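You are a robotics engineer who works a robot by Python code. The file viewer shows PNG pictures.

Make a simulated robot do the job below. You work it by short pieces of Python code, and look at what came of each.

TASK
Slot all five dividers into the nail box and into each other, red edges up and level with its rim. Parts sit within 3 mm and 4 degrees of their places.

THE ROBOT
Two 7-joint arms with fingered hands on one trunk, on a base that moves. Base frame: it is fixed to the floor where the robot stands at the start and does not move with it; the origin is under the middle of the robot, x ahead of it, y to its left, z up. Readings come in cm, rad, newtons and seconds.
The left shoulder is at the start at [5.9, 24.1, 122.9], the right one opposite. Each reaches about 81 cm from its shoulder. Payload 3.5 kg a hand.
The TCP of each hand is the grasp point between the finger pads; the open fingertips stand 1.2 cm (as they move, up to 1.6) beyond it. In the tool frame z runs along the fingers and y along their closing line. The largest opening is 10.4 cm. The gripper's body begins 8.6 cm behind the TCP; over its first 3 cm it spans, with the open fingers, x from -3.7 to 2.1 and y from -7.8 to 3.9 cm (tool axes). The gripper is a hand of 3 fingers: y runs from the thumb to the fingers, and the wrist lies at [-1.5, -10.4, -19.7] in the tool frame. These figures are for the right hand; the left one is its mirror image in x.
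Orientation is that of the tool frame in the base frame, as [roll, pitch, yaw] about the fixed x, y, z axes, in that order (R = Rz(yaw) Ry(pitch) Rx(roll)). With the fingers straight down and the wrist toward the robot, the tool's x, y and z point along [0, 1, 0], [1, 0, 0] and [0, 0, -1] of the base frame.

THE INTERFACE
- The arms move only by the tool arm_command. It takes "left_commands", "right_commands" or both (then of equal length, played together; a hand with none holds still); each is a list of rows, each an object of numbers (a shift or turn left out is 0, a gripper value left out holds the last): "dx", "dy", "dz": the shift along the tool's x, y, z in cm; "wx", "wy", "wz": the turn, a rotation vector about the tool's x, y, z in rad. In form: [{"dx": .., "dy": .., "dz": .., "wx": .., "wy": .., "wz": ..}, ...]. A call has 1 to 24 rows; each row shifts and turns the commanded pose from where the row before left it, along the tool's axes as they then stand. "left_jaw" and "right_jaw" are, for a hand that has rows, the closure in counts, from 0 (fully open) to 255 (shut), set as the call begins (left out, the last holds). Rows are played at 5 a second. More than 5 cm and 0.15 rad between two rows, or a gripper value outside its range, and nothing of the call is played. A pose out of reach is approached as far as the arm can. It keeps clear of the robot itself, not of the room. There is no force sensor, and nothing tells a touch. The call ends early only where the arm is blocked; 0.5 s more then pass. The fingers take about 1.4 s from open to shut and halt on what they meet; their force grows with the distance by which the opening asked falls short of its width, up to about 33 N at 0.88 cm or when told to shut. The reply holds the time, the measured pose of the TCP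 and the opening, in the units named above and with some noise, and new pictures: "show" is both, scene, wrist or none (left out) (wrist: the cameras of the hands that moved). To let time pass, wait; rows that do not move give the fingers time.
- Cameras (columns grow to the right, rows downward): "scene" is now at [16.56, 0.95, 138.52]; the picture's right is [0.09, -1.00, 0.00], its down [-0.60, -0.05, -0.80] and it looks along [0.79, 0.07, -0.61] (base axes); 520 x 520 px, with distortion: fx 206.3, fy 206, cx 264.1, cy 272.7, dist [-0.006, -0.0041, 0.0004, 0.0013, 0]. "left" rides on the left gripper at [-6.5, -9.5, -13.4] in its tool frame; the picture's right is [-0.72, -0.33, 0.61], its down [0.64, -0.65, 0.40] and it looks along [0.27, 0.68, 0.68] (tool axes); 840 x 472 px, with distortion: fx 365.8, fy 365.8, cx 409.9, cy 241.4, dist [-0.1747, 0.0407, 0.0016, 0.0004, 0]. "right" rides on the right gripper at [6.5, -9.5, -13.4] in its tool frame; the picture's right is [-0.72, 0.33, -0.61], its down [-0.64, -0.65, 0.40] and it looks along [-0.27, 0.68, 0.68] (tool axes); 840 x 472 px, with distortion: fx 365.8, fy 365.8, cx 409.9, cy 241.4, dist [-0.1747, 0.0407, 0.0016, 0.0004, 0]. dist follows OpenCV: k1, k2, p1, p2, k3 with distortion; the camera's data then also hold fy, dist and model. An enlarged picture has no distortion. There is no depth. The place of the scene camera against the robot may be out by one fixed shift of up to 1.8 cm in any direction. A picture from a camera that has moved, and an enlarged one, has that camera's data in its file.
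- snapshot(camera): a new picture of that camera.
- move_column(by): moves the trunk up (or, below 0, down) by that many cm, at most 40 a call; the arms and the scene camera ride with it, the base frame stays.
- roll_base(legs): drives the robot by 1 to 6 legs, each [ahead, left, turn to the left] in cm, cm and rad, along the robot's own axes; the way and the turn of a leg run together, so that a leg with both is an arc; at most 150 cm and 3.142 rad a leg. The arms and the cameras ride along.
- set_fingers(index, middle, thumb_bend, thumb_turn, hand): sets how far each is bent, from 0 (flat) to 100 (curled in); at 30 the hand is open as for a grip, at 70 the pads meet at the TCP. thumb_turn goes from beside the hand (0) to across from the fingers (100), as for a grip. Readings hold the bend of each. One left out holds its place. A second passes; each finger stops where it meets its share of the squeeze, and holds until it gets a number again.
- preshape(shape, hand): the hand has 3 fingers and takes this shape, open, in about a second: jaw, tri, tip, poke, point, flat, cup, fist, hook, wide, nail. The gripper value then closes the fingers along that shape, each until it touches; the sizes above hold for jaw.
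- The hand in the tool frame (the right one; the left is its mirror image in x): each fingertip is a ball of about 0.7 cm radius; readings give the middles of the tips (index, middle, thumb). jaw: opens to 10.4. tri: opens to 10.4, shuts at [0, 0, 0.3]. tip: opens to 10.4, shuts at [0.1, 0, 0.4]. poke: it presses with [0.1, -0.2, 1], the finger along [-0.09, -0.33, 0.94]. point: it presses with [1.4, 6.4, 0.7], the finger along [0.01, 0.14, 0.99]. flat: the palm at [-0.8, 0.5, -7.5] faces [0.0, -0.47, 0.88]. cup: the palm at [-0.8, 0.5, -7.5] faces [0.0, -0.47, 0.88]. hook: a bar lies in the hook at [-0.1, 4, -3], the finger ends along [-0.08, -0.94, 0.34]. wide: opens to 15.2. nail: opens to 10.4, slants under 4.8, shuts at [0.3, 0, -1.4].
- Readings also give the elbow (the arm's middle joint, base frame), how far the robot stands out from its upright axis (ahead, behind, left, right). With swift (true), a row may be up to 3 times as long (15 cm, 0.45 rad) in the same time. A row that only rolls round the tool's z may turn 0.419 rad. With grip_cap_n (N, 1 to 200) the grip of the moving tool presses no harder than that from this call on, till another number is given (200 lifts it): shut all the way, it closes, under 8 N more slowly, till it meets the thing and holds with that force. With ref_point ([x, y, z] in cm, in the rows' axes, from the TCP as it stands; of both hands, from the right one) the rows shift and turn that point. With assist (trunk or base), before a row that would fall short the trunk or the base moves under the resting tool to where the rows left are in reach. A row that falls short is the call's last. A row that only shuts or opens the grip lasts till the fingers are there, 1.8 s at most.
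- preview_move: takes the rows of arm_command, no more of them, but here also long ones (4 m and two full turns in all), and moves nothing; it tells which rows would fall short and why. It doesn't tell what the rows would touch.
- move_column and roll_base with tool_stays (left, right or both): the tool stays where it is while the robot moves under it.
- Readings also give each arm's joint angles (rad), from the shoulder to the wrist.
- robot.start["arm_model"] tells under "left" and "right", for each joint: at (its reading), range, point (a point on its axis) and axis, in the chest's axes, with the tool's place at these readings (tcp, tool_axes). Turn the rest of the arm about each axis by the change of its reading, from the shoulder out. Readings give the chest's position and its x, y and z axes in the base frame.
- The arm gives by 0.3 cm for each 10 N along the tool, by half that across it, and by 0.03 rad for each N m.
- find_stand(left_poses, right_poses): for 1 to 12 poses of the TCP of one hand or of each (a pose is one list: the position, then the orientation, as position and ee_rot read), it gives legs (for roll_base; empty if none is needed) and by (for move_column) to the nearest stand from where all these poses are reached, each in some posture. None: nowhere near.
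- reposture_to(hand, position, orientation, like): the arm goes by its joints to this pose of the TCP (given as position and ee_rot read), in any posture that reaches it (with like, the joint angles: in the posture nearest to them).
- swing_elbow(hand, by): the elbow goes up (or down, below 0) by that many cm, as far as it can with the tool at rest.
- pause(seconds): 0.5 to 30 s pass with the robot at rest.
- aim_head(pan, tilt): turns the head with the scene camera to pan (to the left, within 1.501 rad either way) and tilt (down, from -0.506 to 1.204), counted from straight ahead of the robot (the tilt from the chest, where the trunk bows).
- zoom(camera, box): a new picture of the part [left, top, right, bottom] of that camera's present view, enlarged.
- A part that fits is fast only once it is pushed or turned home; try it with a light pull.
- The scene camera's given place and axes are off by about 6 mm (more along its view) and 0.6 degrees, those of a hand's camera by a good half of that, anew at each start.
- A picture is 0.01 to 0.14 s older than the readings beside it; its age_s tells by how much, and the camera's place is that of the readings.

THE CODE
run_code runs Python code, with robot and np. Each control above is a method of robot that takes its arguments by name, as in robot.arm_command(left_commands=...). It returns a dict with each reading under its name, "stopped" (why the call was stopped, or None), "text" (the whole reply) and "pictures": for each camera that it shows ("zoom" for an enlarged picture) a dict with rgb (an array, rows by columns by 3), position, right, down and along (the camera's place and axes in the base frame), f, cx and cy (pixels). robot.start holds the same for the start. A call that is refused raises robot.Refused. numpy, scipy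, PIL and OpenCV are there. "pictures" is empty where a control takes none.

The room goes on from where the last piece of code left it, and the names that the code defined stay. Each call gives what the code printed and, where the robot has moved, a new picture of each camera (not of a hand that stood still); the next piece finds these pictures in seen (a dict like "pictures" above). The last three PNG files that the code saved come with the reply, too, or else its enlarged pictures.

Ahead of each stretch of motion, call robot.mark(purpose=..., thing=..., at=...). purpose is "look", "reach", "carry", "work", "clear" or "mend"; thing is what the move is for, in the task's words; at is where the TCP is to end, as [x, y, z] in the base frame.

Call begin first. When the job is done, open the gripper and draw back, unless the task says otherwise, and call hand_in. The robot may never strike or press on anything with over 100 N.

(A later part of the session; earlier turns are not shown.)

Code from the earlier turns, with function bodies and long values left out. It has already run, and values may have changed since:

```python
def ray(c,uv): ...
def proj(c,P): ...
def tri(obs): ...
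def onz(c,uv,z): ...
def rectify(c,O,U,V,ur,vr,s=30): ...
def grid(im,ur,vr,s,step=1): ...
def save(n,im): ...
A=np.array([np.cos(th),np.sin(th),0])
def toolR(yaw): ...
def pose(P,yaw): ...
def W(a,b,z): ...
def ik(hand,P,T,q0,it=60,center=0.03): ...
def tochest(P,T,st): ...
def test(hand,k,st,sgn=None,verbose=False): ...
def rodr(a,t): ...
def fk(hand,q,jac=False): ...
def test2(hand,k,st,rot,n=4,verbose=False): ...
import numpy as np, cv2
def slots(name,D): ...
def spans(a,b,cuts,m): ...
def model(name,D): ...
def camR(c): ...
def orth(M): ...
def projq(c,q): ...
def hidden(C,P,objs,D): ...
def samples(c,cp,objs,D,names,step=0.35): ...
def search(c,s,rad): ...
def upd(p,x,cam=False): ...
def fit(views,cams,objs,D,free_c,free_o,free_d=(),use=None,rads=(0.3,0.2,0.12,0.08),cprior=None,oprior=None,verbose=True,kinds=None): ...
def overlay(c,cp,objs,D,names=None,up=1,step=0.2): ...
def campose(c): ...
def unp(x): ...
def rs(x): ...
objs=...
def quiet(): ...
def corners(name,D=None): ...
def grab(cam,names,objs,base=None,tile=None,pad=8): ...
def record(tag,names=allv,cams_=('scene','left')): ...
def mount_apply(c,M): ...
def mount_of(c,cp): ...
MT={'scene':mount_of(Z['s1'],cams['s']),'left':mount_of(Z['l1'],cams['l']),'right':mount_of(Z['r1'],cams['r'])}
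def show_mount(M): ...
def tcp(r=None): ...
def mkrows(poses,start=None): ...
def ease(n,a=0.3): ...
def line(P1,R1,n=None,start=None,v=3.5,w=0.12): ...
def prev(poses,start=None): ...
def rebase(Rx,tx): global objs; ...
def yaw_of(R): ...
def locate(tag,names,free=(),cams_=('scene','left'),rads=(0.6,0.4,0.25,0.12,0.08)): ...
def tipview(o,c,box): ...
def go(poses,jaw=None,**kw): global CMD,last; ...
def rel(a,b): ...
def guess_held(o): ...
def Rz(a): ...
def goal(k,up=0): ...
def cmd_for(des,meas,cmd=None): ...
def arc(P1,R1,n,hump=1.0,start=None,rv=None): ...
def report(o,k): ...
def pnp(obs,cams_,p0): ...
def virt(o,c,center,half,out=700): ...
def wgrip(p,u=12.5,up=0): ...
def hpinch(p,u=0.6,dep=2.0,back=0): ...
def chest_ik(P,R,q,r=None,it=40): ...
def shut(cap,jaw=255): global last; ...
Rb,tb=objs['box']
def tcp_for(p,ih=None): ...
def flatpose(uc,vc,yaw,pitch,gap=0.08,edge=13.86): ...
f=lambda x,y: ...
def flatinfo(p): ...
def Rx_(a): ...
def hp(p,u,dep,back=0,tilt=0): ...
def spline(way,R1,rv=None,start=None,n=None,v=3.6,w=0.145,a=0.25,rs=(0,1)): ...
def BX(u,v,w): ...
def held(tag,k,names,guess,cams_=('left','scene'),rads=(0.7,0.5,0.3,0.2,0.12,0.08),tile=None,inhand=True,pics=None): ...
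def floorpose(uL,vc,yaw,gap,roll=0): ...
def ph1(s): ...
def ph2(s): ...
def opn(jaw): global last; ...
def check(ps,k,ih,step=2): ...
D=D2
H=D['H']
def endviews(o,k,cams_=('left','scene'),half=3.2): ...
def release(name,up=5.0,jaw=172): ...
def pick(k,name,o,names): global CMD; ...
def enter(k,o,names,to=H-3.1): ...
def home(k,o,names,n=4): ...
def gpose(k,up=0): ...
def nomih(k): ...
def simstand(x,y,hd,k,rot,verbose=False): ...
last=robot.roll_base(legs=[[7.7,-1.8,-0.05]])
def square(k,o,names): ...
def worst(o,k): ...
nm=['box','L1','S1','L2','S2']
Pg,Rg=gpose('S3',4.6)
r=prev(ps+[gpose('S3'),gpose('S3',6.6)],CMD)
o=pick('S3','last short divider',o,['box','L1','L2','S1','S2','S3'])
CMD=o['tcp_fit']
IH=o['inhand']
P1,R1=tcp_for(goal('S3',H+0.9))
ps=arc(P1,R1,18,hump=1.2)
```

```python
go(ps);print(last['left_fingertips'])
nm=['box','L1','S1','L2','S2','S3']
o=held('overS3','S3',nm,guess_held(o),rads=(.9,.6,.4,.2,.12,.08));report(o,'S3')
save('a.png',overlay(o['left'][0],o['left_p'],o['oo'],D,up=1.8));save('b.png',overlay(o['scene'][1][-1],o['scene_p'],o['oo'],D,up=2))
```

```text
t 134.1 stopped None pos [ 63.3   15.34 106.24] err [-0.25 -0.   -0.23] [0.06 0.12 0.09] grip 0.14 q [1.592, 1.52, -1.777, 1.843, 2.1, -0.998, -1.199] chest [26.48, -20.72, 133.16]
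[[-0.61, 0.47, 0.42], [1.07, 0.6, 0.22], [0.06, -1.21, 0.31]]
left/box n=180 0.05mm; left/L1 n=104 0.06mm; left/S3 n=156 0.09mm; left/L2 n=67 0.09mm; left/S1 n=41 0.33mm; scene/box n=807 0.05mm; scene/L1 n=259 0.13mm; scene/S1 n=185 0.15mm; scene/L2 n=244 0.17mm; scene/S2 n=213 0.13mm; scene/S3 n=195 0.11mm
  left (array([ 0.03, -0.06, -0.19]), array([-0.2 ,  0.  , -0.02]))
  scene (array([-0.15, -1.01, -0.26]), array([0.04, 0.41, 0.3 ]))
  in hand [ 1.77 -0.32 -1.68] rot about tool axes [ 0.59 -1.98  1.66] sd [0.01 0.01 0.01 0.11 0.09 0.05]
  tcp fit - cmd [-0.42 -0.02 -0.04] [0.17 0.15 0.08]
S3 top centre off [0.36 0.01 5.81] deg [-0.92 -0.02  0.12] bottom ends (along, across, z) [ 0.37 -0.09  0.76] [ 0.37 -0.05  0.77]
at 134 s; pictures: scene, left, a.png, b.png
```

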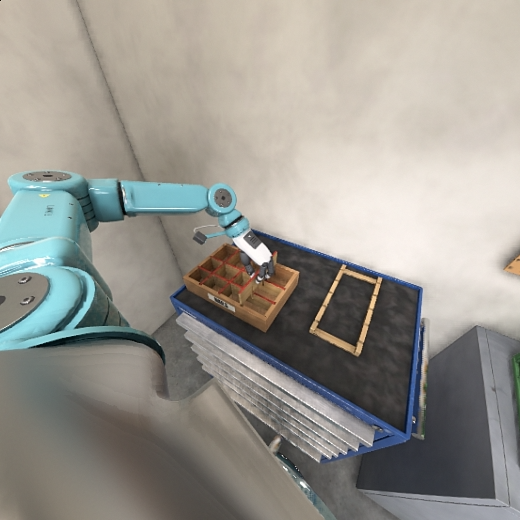

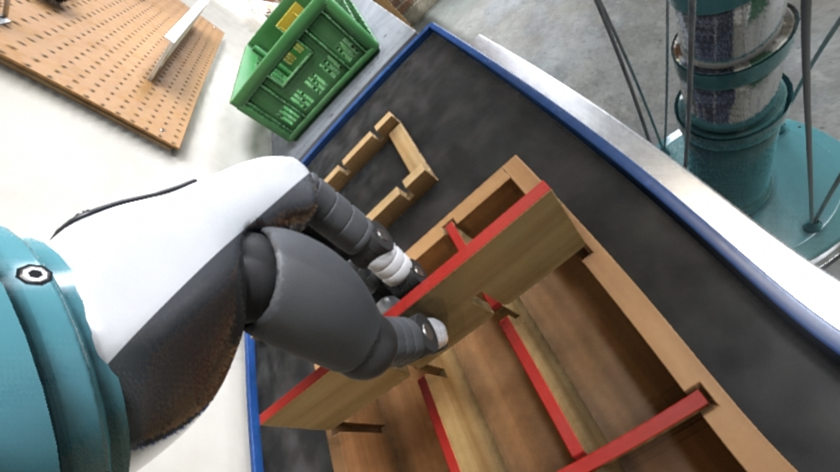

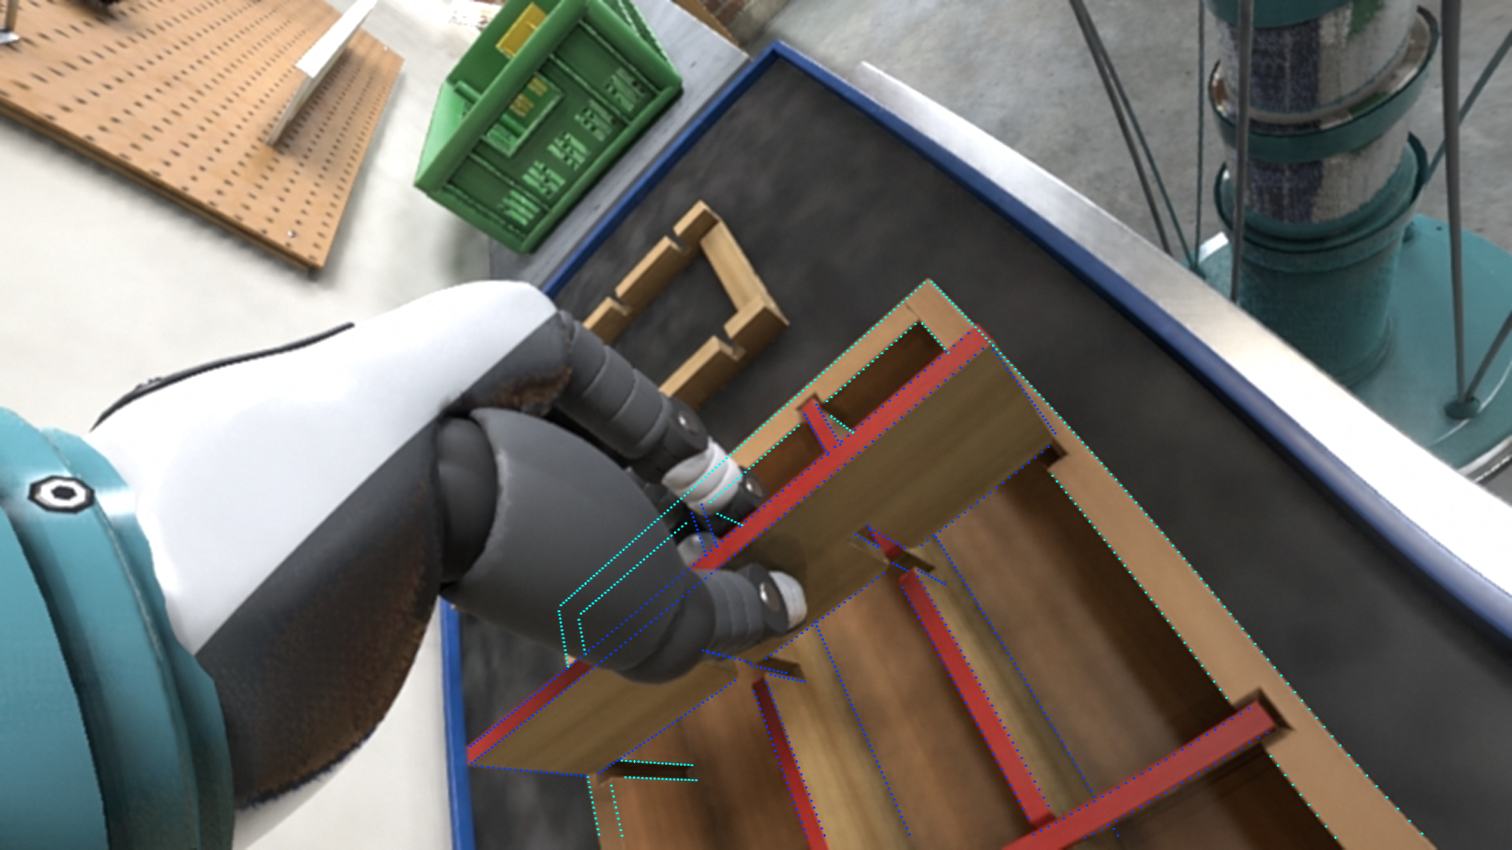

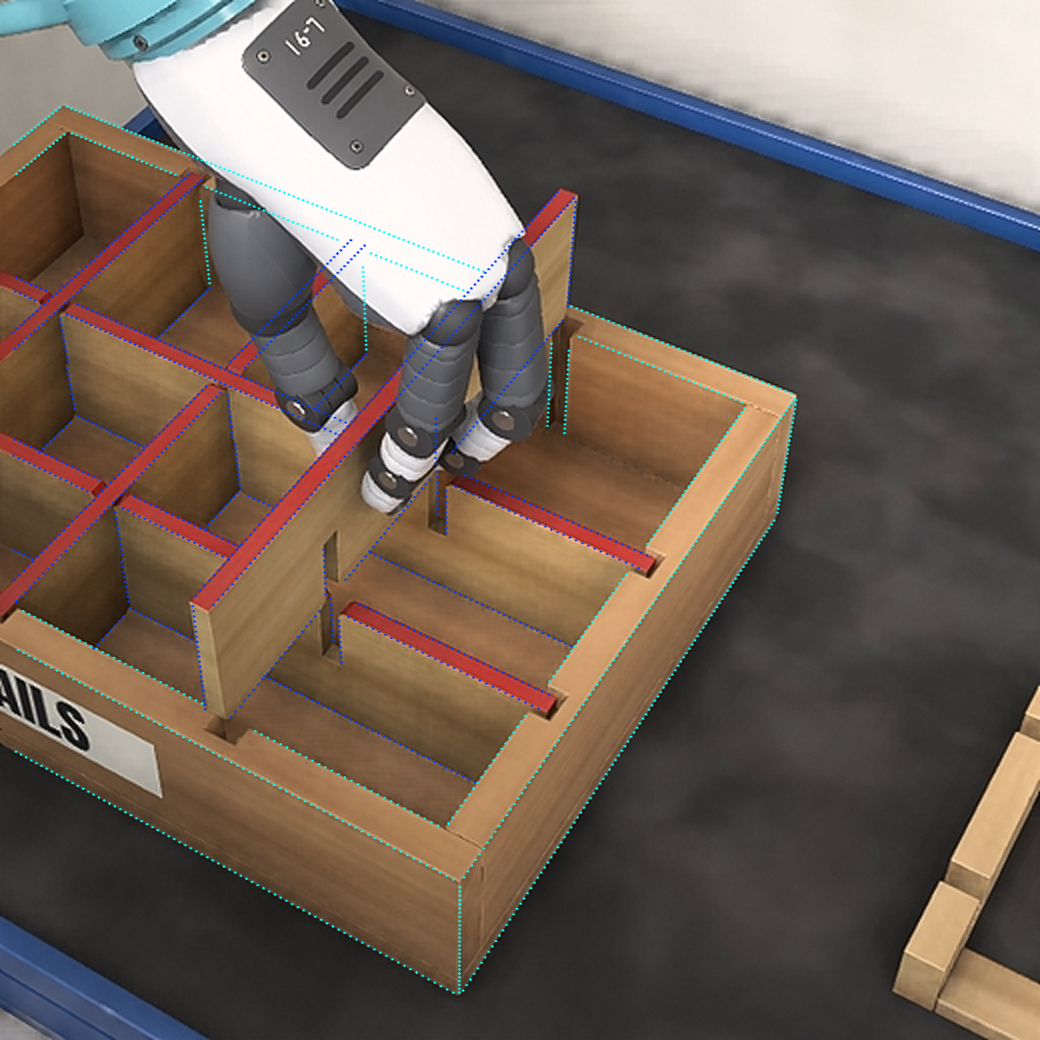

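```python
o=enter('S3',o,nm)
ok=worst(o,'S3')<0.2 and abs(rel(o['obj'],goal('S3'))[0][2]-(H-3.1))<0.25
print(ok)
if ok: o=home('S3',o,nm)
save('a.png',endviews(o,'S3'));save('b.png',overlay(o['scene'][1][-1],o['scene_p'],o['oo'],D,up=2))
```

```text
t 136.0 stopped None pos [ 63.76  15.39 102.38] err [-0.15 -0.01 -0.23] [ 0.19 -0.15  0.29] grip 0.14 q [1.503, 1.48, -1.813, 1.782, 2.145, -0.894, -1.309] chest [26.48, -20.72, 133.16]
[[-0.59, 0.45, 0.38], [1.07, 0.6, 0.22], [0.06, -1.21, 0.31]]
left/box n=198 0.07mm; left/L1 n=128 0.06mm; left/S3 n=142 0.11mm; left/S1 n=50 0.25mm; left/L2 n=52 0.08mm; scene/box n=711 0.05mm; scene/L1 n=266 0.13mm; scene/S1 n=162 0.16mm; scene/L2 n=224 0.15mm; scene/S2 n=187 0.11mm; scene/S3 n=150 0.14mm
  left (array([ 0.01, -0.11, -0.34]), array([-0.24,  0.12,  0.05]))
  scene (array([-0.14, -1.  , -0.25]), array([0.04, 0.42, 0.3 ]))
  in hand [ 1.76 -0.33 -1.65] rot about tool axes [ 0.63 -2.93  1.8 ] sd [0.01 0.01 0.01 0.13 0.09 0.05]
  tcp fit - cmd [-0.35  0.03 -0.03] [ 0.25 -0.25  0.23]
S3 top centre off [-0.05 -0.05  1.95] deg [-0.02 -0.55  0.02] bottom ends (along, across, z) [ 0.   -0.05 -3.19] [ 0.   -0.05 -3.  ]
True
t 137.1 stopped None pos [ 63.65  15.4  100.37] err [-0.24  0.05 -0.2 ] [0.09 0.39 0.31] grip 0.14 q [1.457, 1.454, -1.829, 1.754, 2.166, -0.845, -1.358] chest [26.46, -20.72, 133.16]
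[[-0.59, 0.45, 0.38], [1.07, 0.6, 0.22], [0.06, -1.21, 0.31]]
left/box n=213 0.11mm; left/L1 n=135 0.12mm; left/S3 n=124 0.08mm; left/S1 n=48 0.16mm; left/L2 n=38 0.06mm; scene/box n=704 0.09mm; scene/L1 n=276 0.19mm; scene/S1 n=156 0.09mm; scene/L2 n=189 0.12mm; scene/S2 n=165 0.11mm; scene/S3 n=134 0.15mm
  left (array([ 0.11, -0.02, -0.14]), array([-0.35,  0.17,  0.03]))
  scene (array([-0.14, -0.98, -0.22]), array([0.03, 0.42, 0.28]))
  in hand [ 1.77 -0.32 -1.68] rot about tool axes [ 0.79 -2.44  1.73] sd [0.02 0.01 0.01 0.13 0.1  0.06]
  tcp fit - cmd [-0.33  0.07  0.03] [0.01 0.15 0.21]
S3 top centre off [-0.06 -0.03 -0.  ] deg [-0.01  0.06  0.04] bottom ends (along, across, z) [-0.07 -0.03 -5.04] [-0.07 -0.02 -5.06]
at 137 s; pictures: scene, left, a.png, b.png
```

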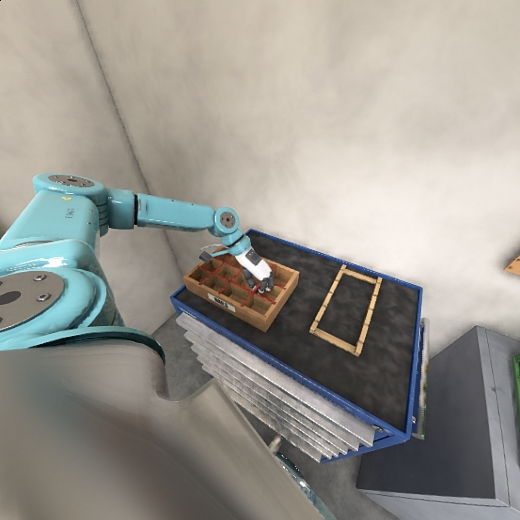

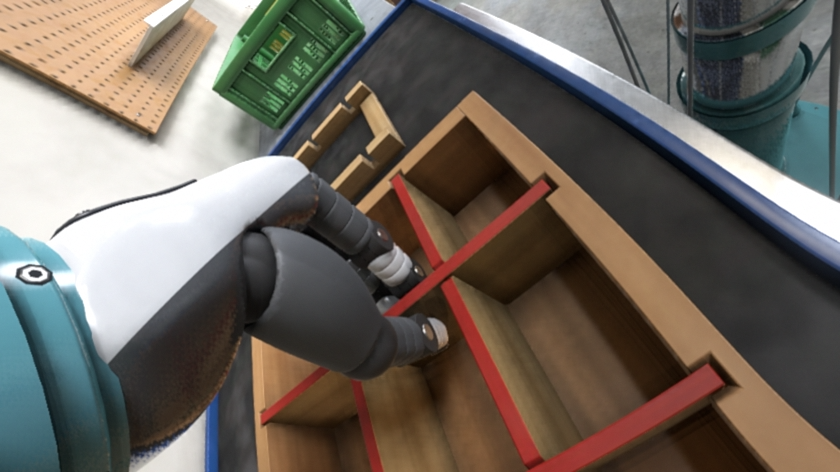

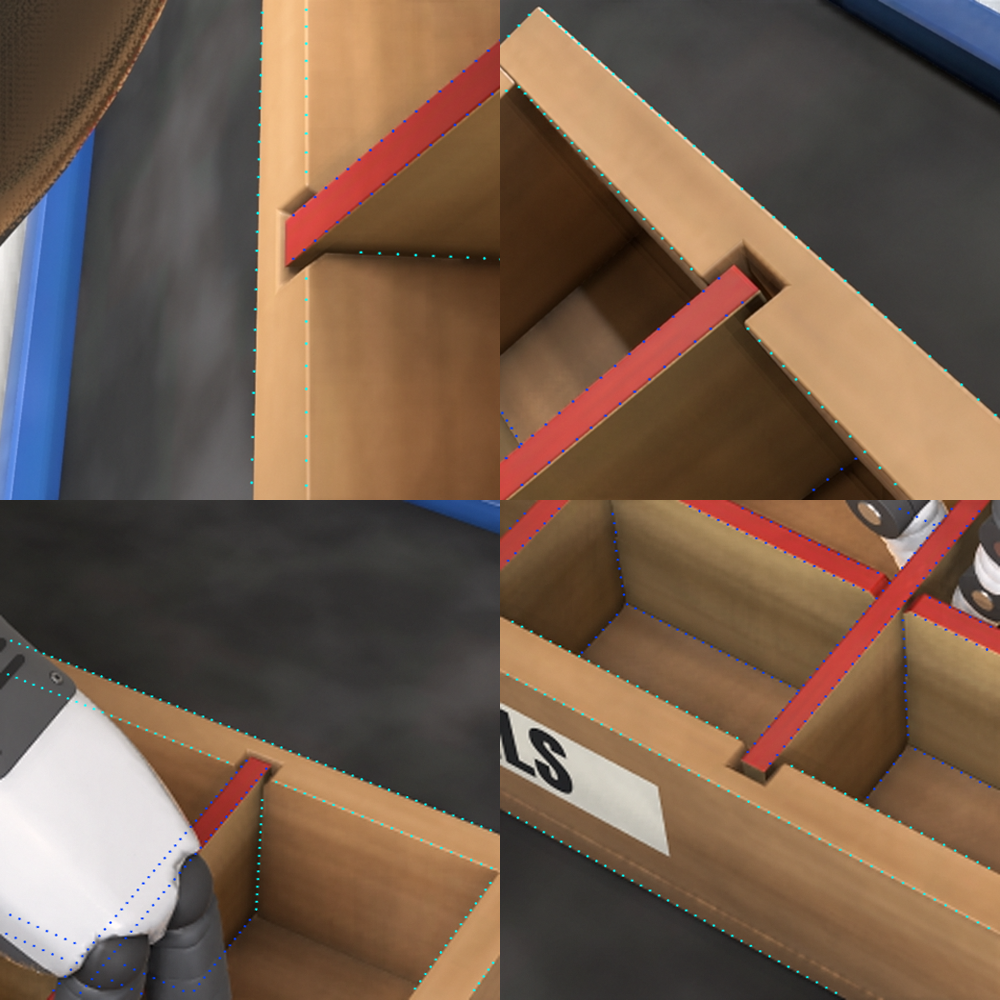

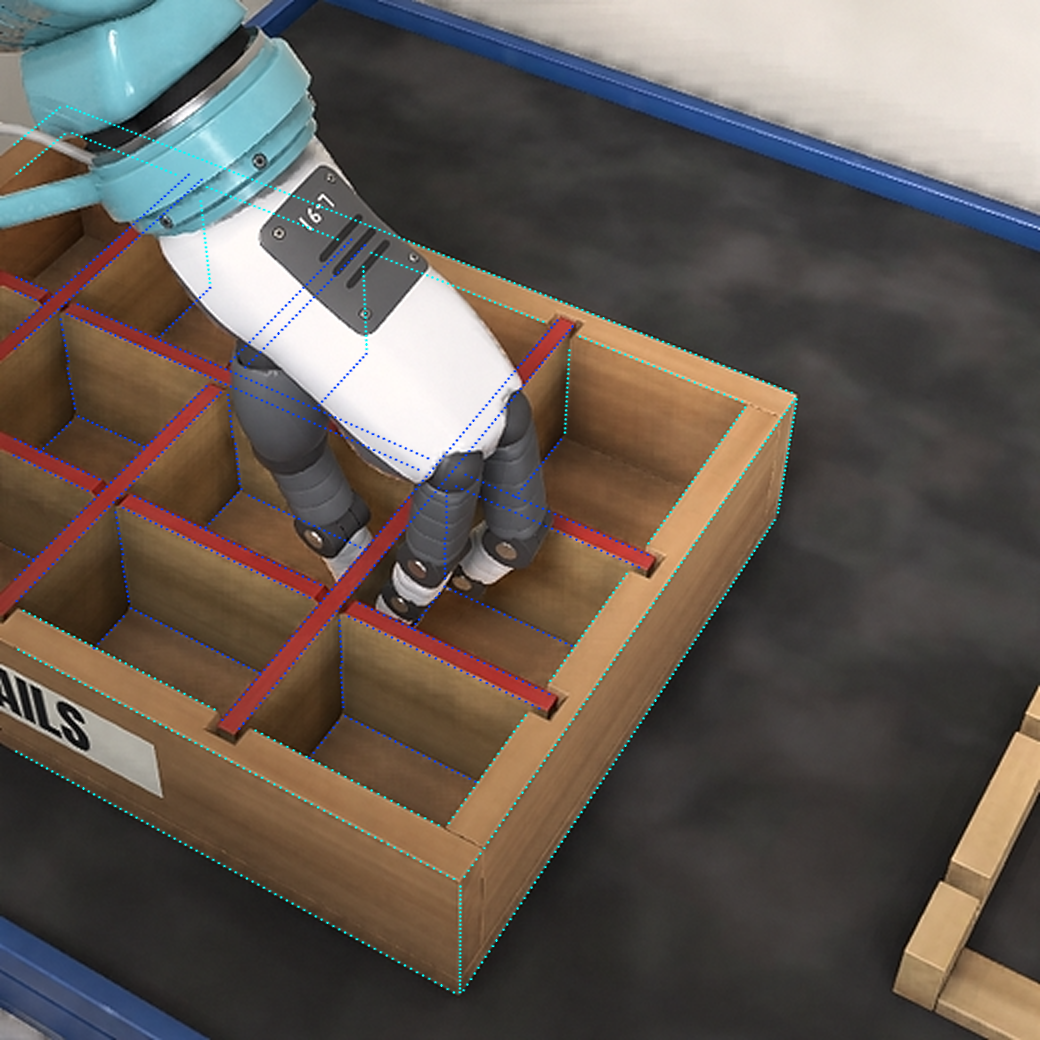

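```python
objs['S3']=goal('S3');CMD=o['tcp_fit']
Pe=BX(-6,-2,19)
release('last short divider',up=5.5,jaw=185)
robot.mark(purpose='clear',thing='nail box',at=[float(x) for x in Pe])
ps=spline([CMD[0]+Rb@[-2,0,5],Pe],CMD[1],n=9,a=.3);r=prev(ps,CMD);assert 'every row' in r['text']
go(ps,jaw=0)
ks=['L1','S1','L2','S2','S3'];views=[];cc={};cp={};pics={}
for c in('scene','left'):
    b,zs=grab(c,['box'],objs,tile=(90,90) if c=='scene' else (240,140));pics[c]=(b,zs);p0=mount_apply(b,MT[c]);cp[c]=(p0,.3,.006)
    c1,_,_,_=fit([(z,c) for z in zs],{c:p0},objs,D,[c],[],use=nm,rads=(0.5,0.3,0.15),cprior={c:cp[c]},verbose=False);cc[c]=c1[c];views+=[(z,c) for z in zs]
cc,oo,_,inf=fit(views,cc,objs,D,list(cc),ks,rads=(.3,.2,.12,.08),cprior=cp)
for k in ks:
    g=goal(k);Lk=D['LL'] if k[0]=='L' else D['LS'];tt,aa=rel(oo[k],g)
    print(k,'off (mm)',10*tt,'deg',aa,'top ends over rim (mm)',[round(10*float((Rb.T@(oo[k][0]@[s*Lk,0,0]+oo[k][1]-tb))[2]),1) for s in(-1,1)])
print('scene mount',show_mount(mount_of(pics['scene'][0],cc['scene'])),last['left_grip_width'])
z=robot.zoom(camera='scene',box=[175,225,310,345])['pictures']['zoom'];save('a.png',cv2.resize(z['rgb'],None,fx=1.8,fy=1.8,interpolation=cv2.INTER_CUBIC))
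```

```text
t 139.6 stopped None pos [ 63.58  15.55 105.95] err [ 0.01  0.13 -0.15] [0.19 0.03 0.04] grip 2.74 q [1.536, 1.517, -1.735, 1.824, 2.119, -0.984, -1.234] chest [26.47, -20.72, 133.16]
every row is in reach
left fingertips at the last pose, as now bent (base frame): [[60.3, 26.2, 120.7], [62.0, 26.6, 120.8], [59.8, 30.6, 120.8]]
t 141.7 stopped None pos [ 60.45  28.43 121.21] err [ 0.13  0.   -0.15] [-0.05 -0.2  -0.08] grip 9.7 q [1.721, 1.635, -1.412, 1.489, 2.192, -1.651, -1.33] chest [26.47, -20.72, 133.16]
scene/box n=847 0.05mm; scene/S1 n=168 0.09mm; scene/L1 n=249 0.08mm; scene/S2 n=155 0.07mm; scene/L2 n=256 0.09mm; scene/S3 n=179 0.14mm; left/box n=443 0.06mm; left/L1 n=210 0.05mm; left/L2 n=233 0.04mm; left/S3 n=147 0.22mm; left/S1 n=142 0.15mm; left/S2 n=170 0.07mm
L1 off (mm) [0.02 0.17 0.22] deg [-0.13 -0.03  0.11] top ends over rim (mm) [0.1, 0.3]
S1 off (mm) [-0.49  0.11  0.13] deg [-0.08  0.04  0.05] top ends over rim (mm) [0.2, 0.1]
L2 off (mm) [ 0.11 -0.17  0.3 ] deg [0.21 0.11 0.07] top ends over rim (mm) [0.6, 0.0]
S2 off (mm) [ 0.09 -0.13  0.26] deg [ 0.13 -0.03 -0.03] top ends over rim (mm) [0.2, 0.3]
S3 off (mm) [-0.71 -0.51  0.15] deg [0.14 0.02 0.04] top ends over rim (mm) [0.2, 0.1]
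scene mount (array([-0.12, -0.99, -0.29]), array([0.02, 0.44, 0.28])) 9.7
at 149 s; pictures: scene, left, a.png
```

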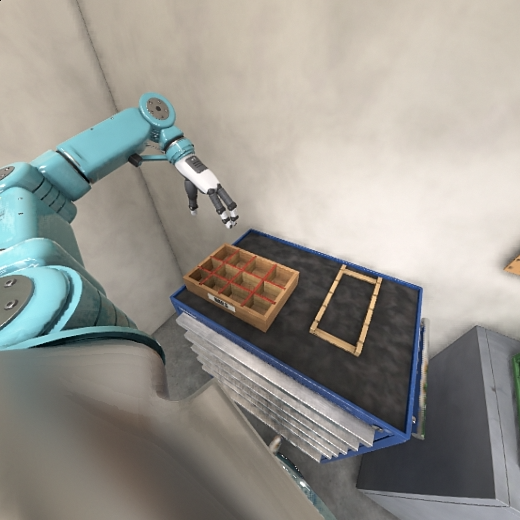

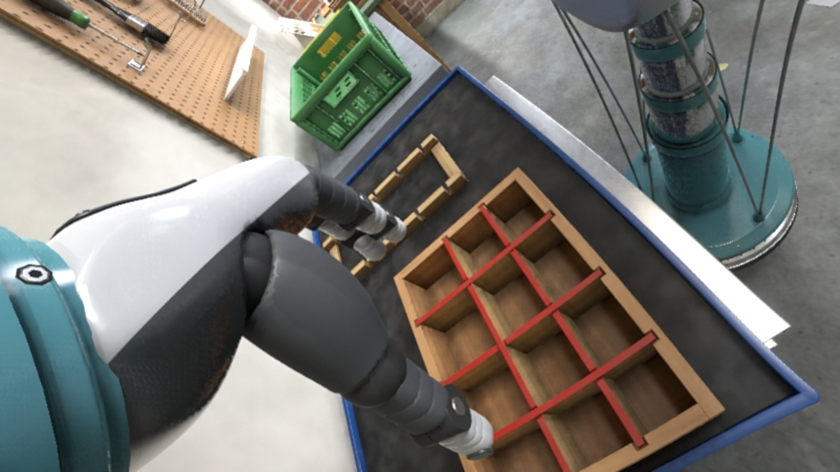

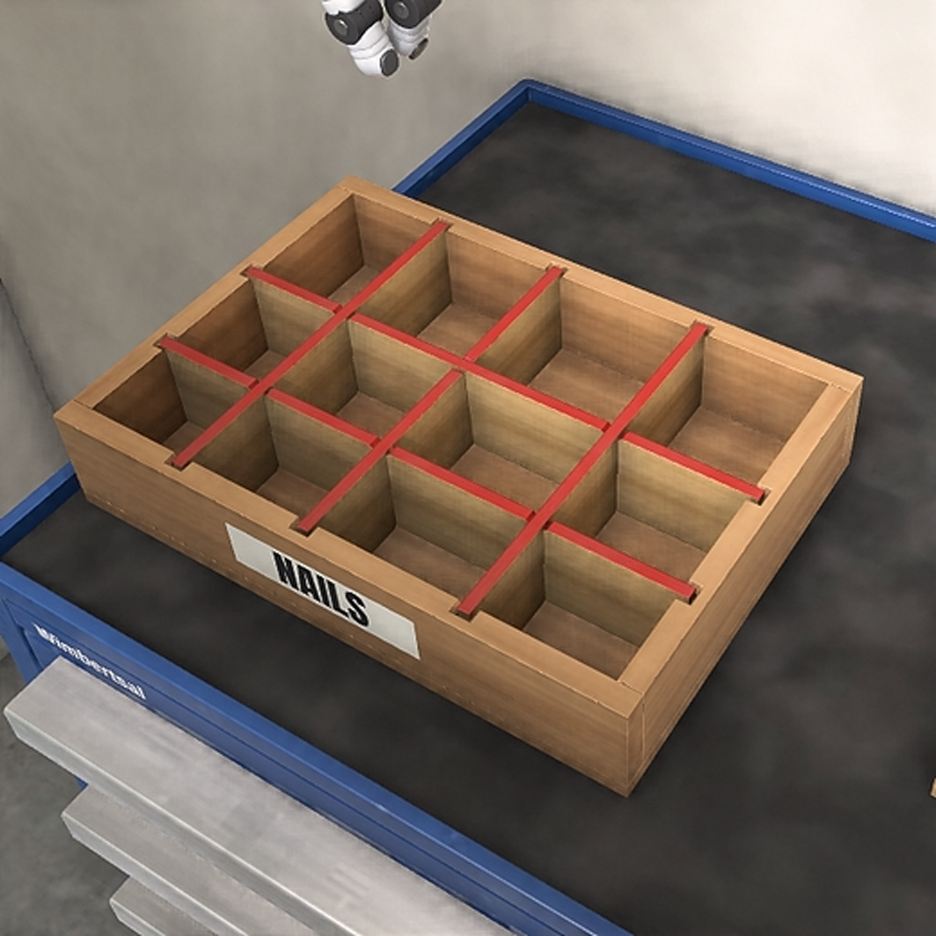

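Request:
hand_in()

```text
Handed in.
```

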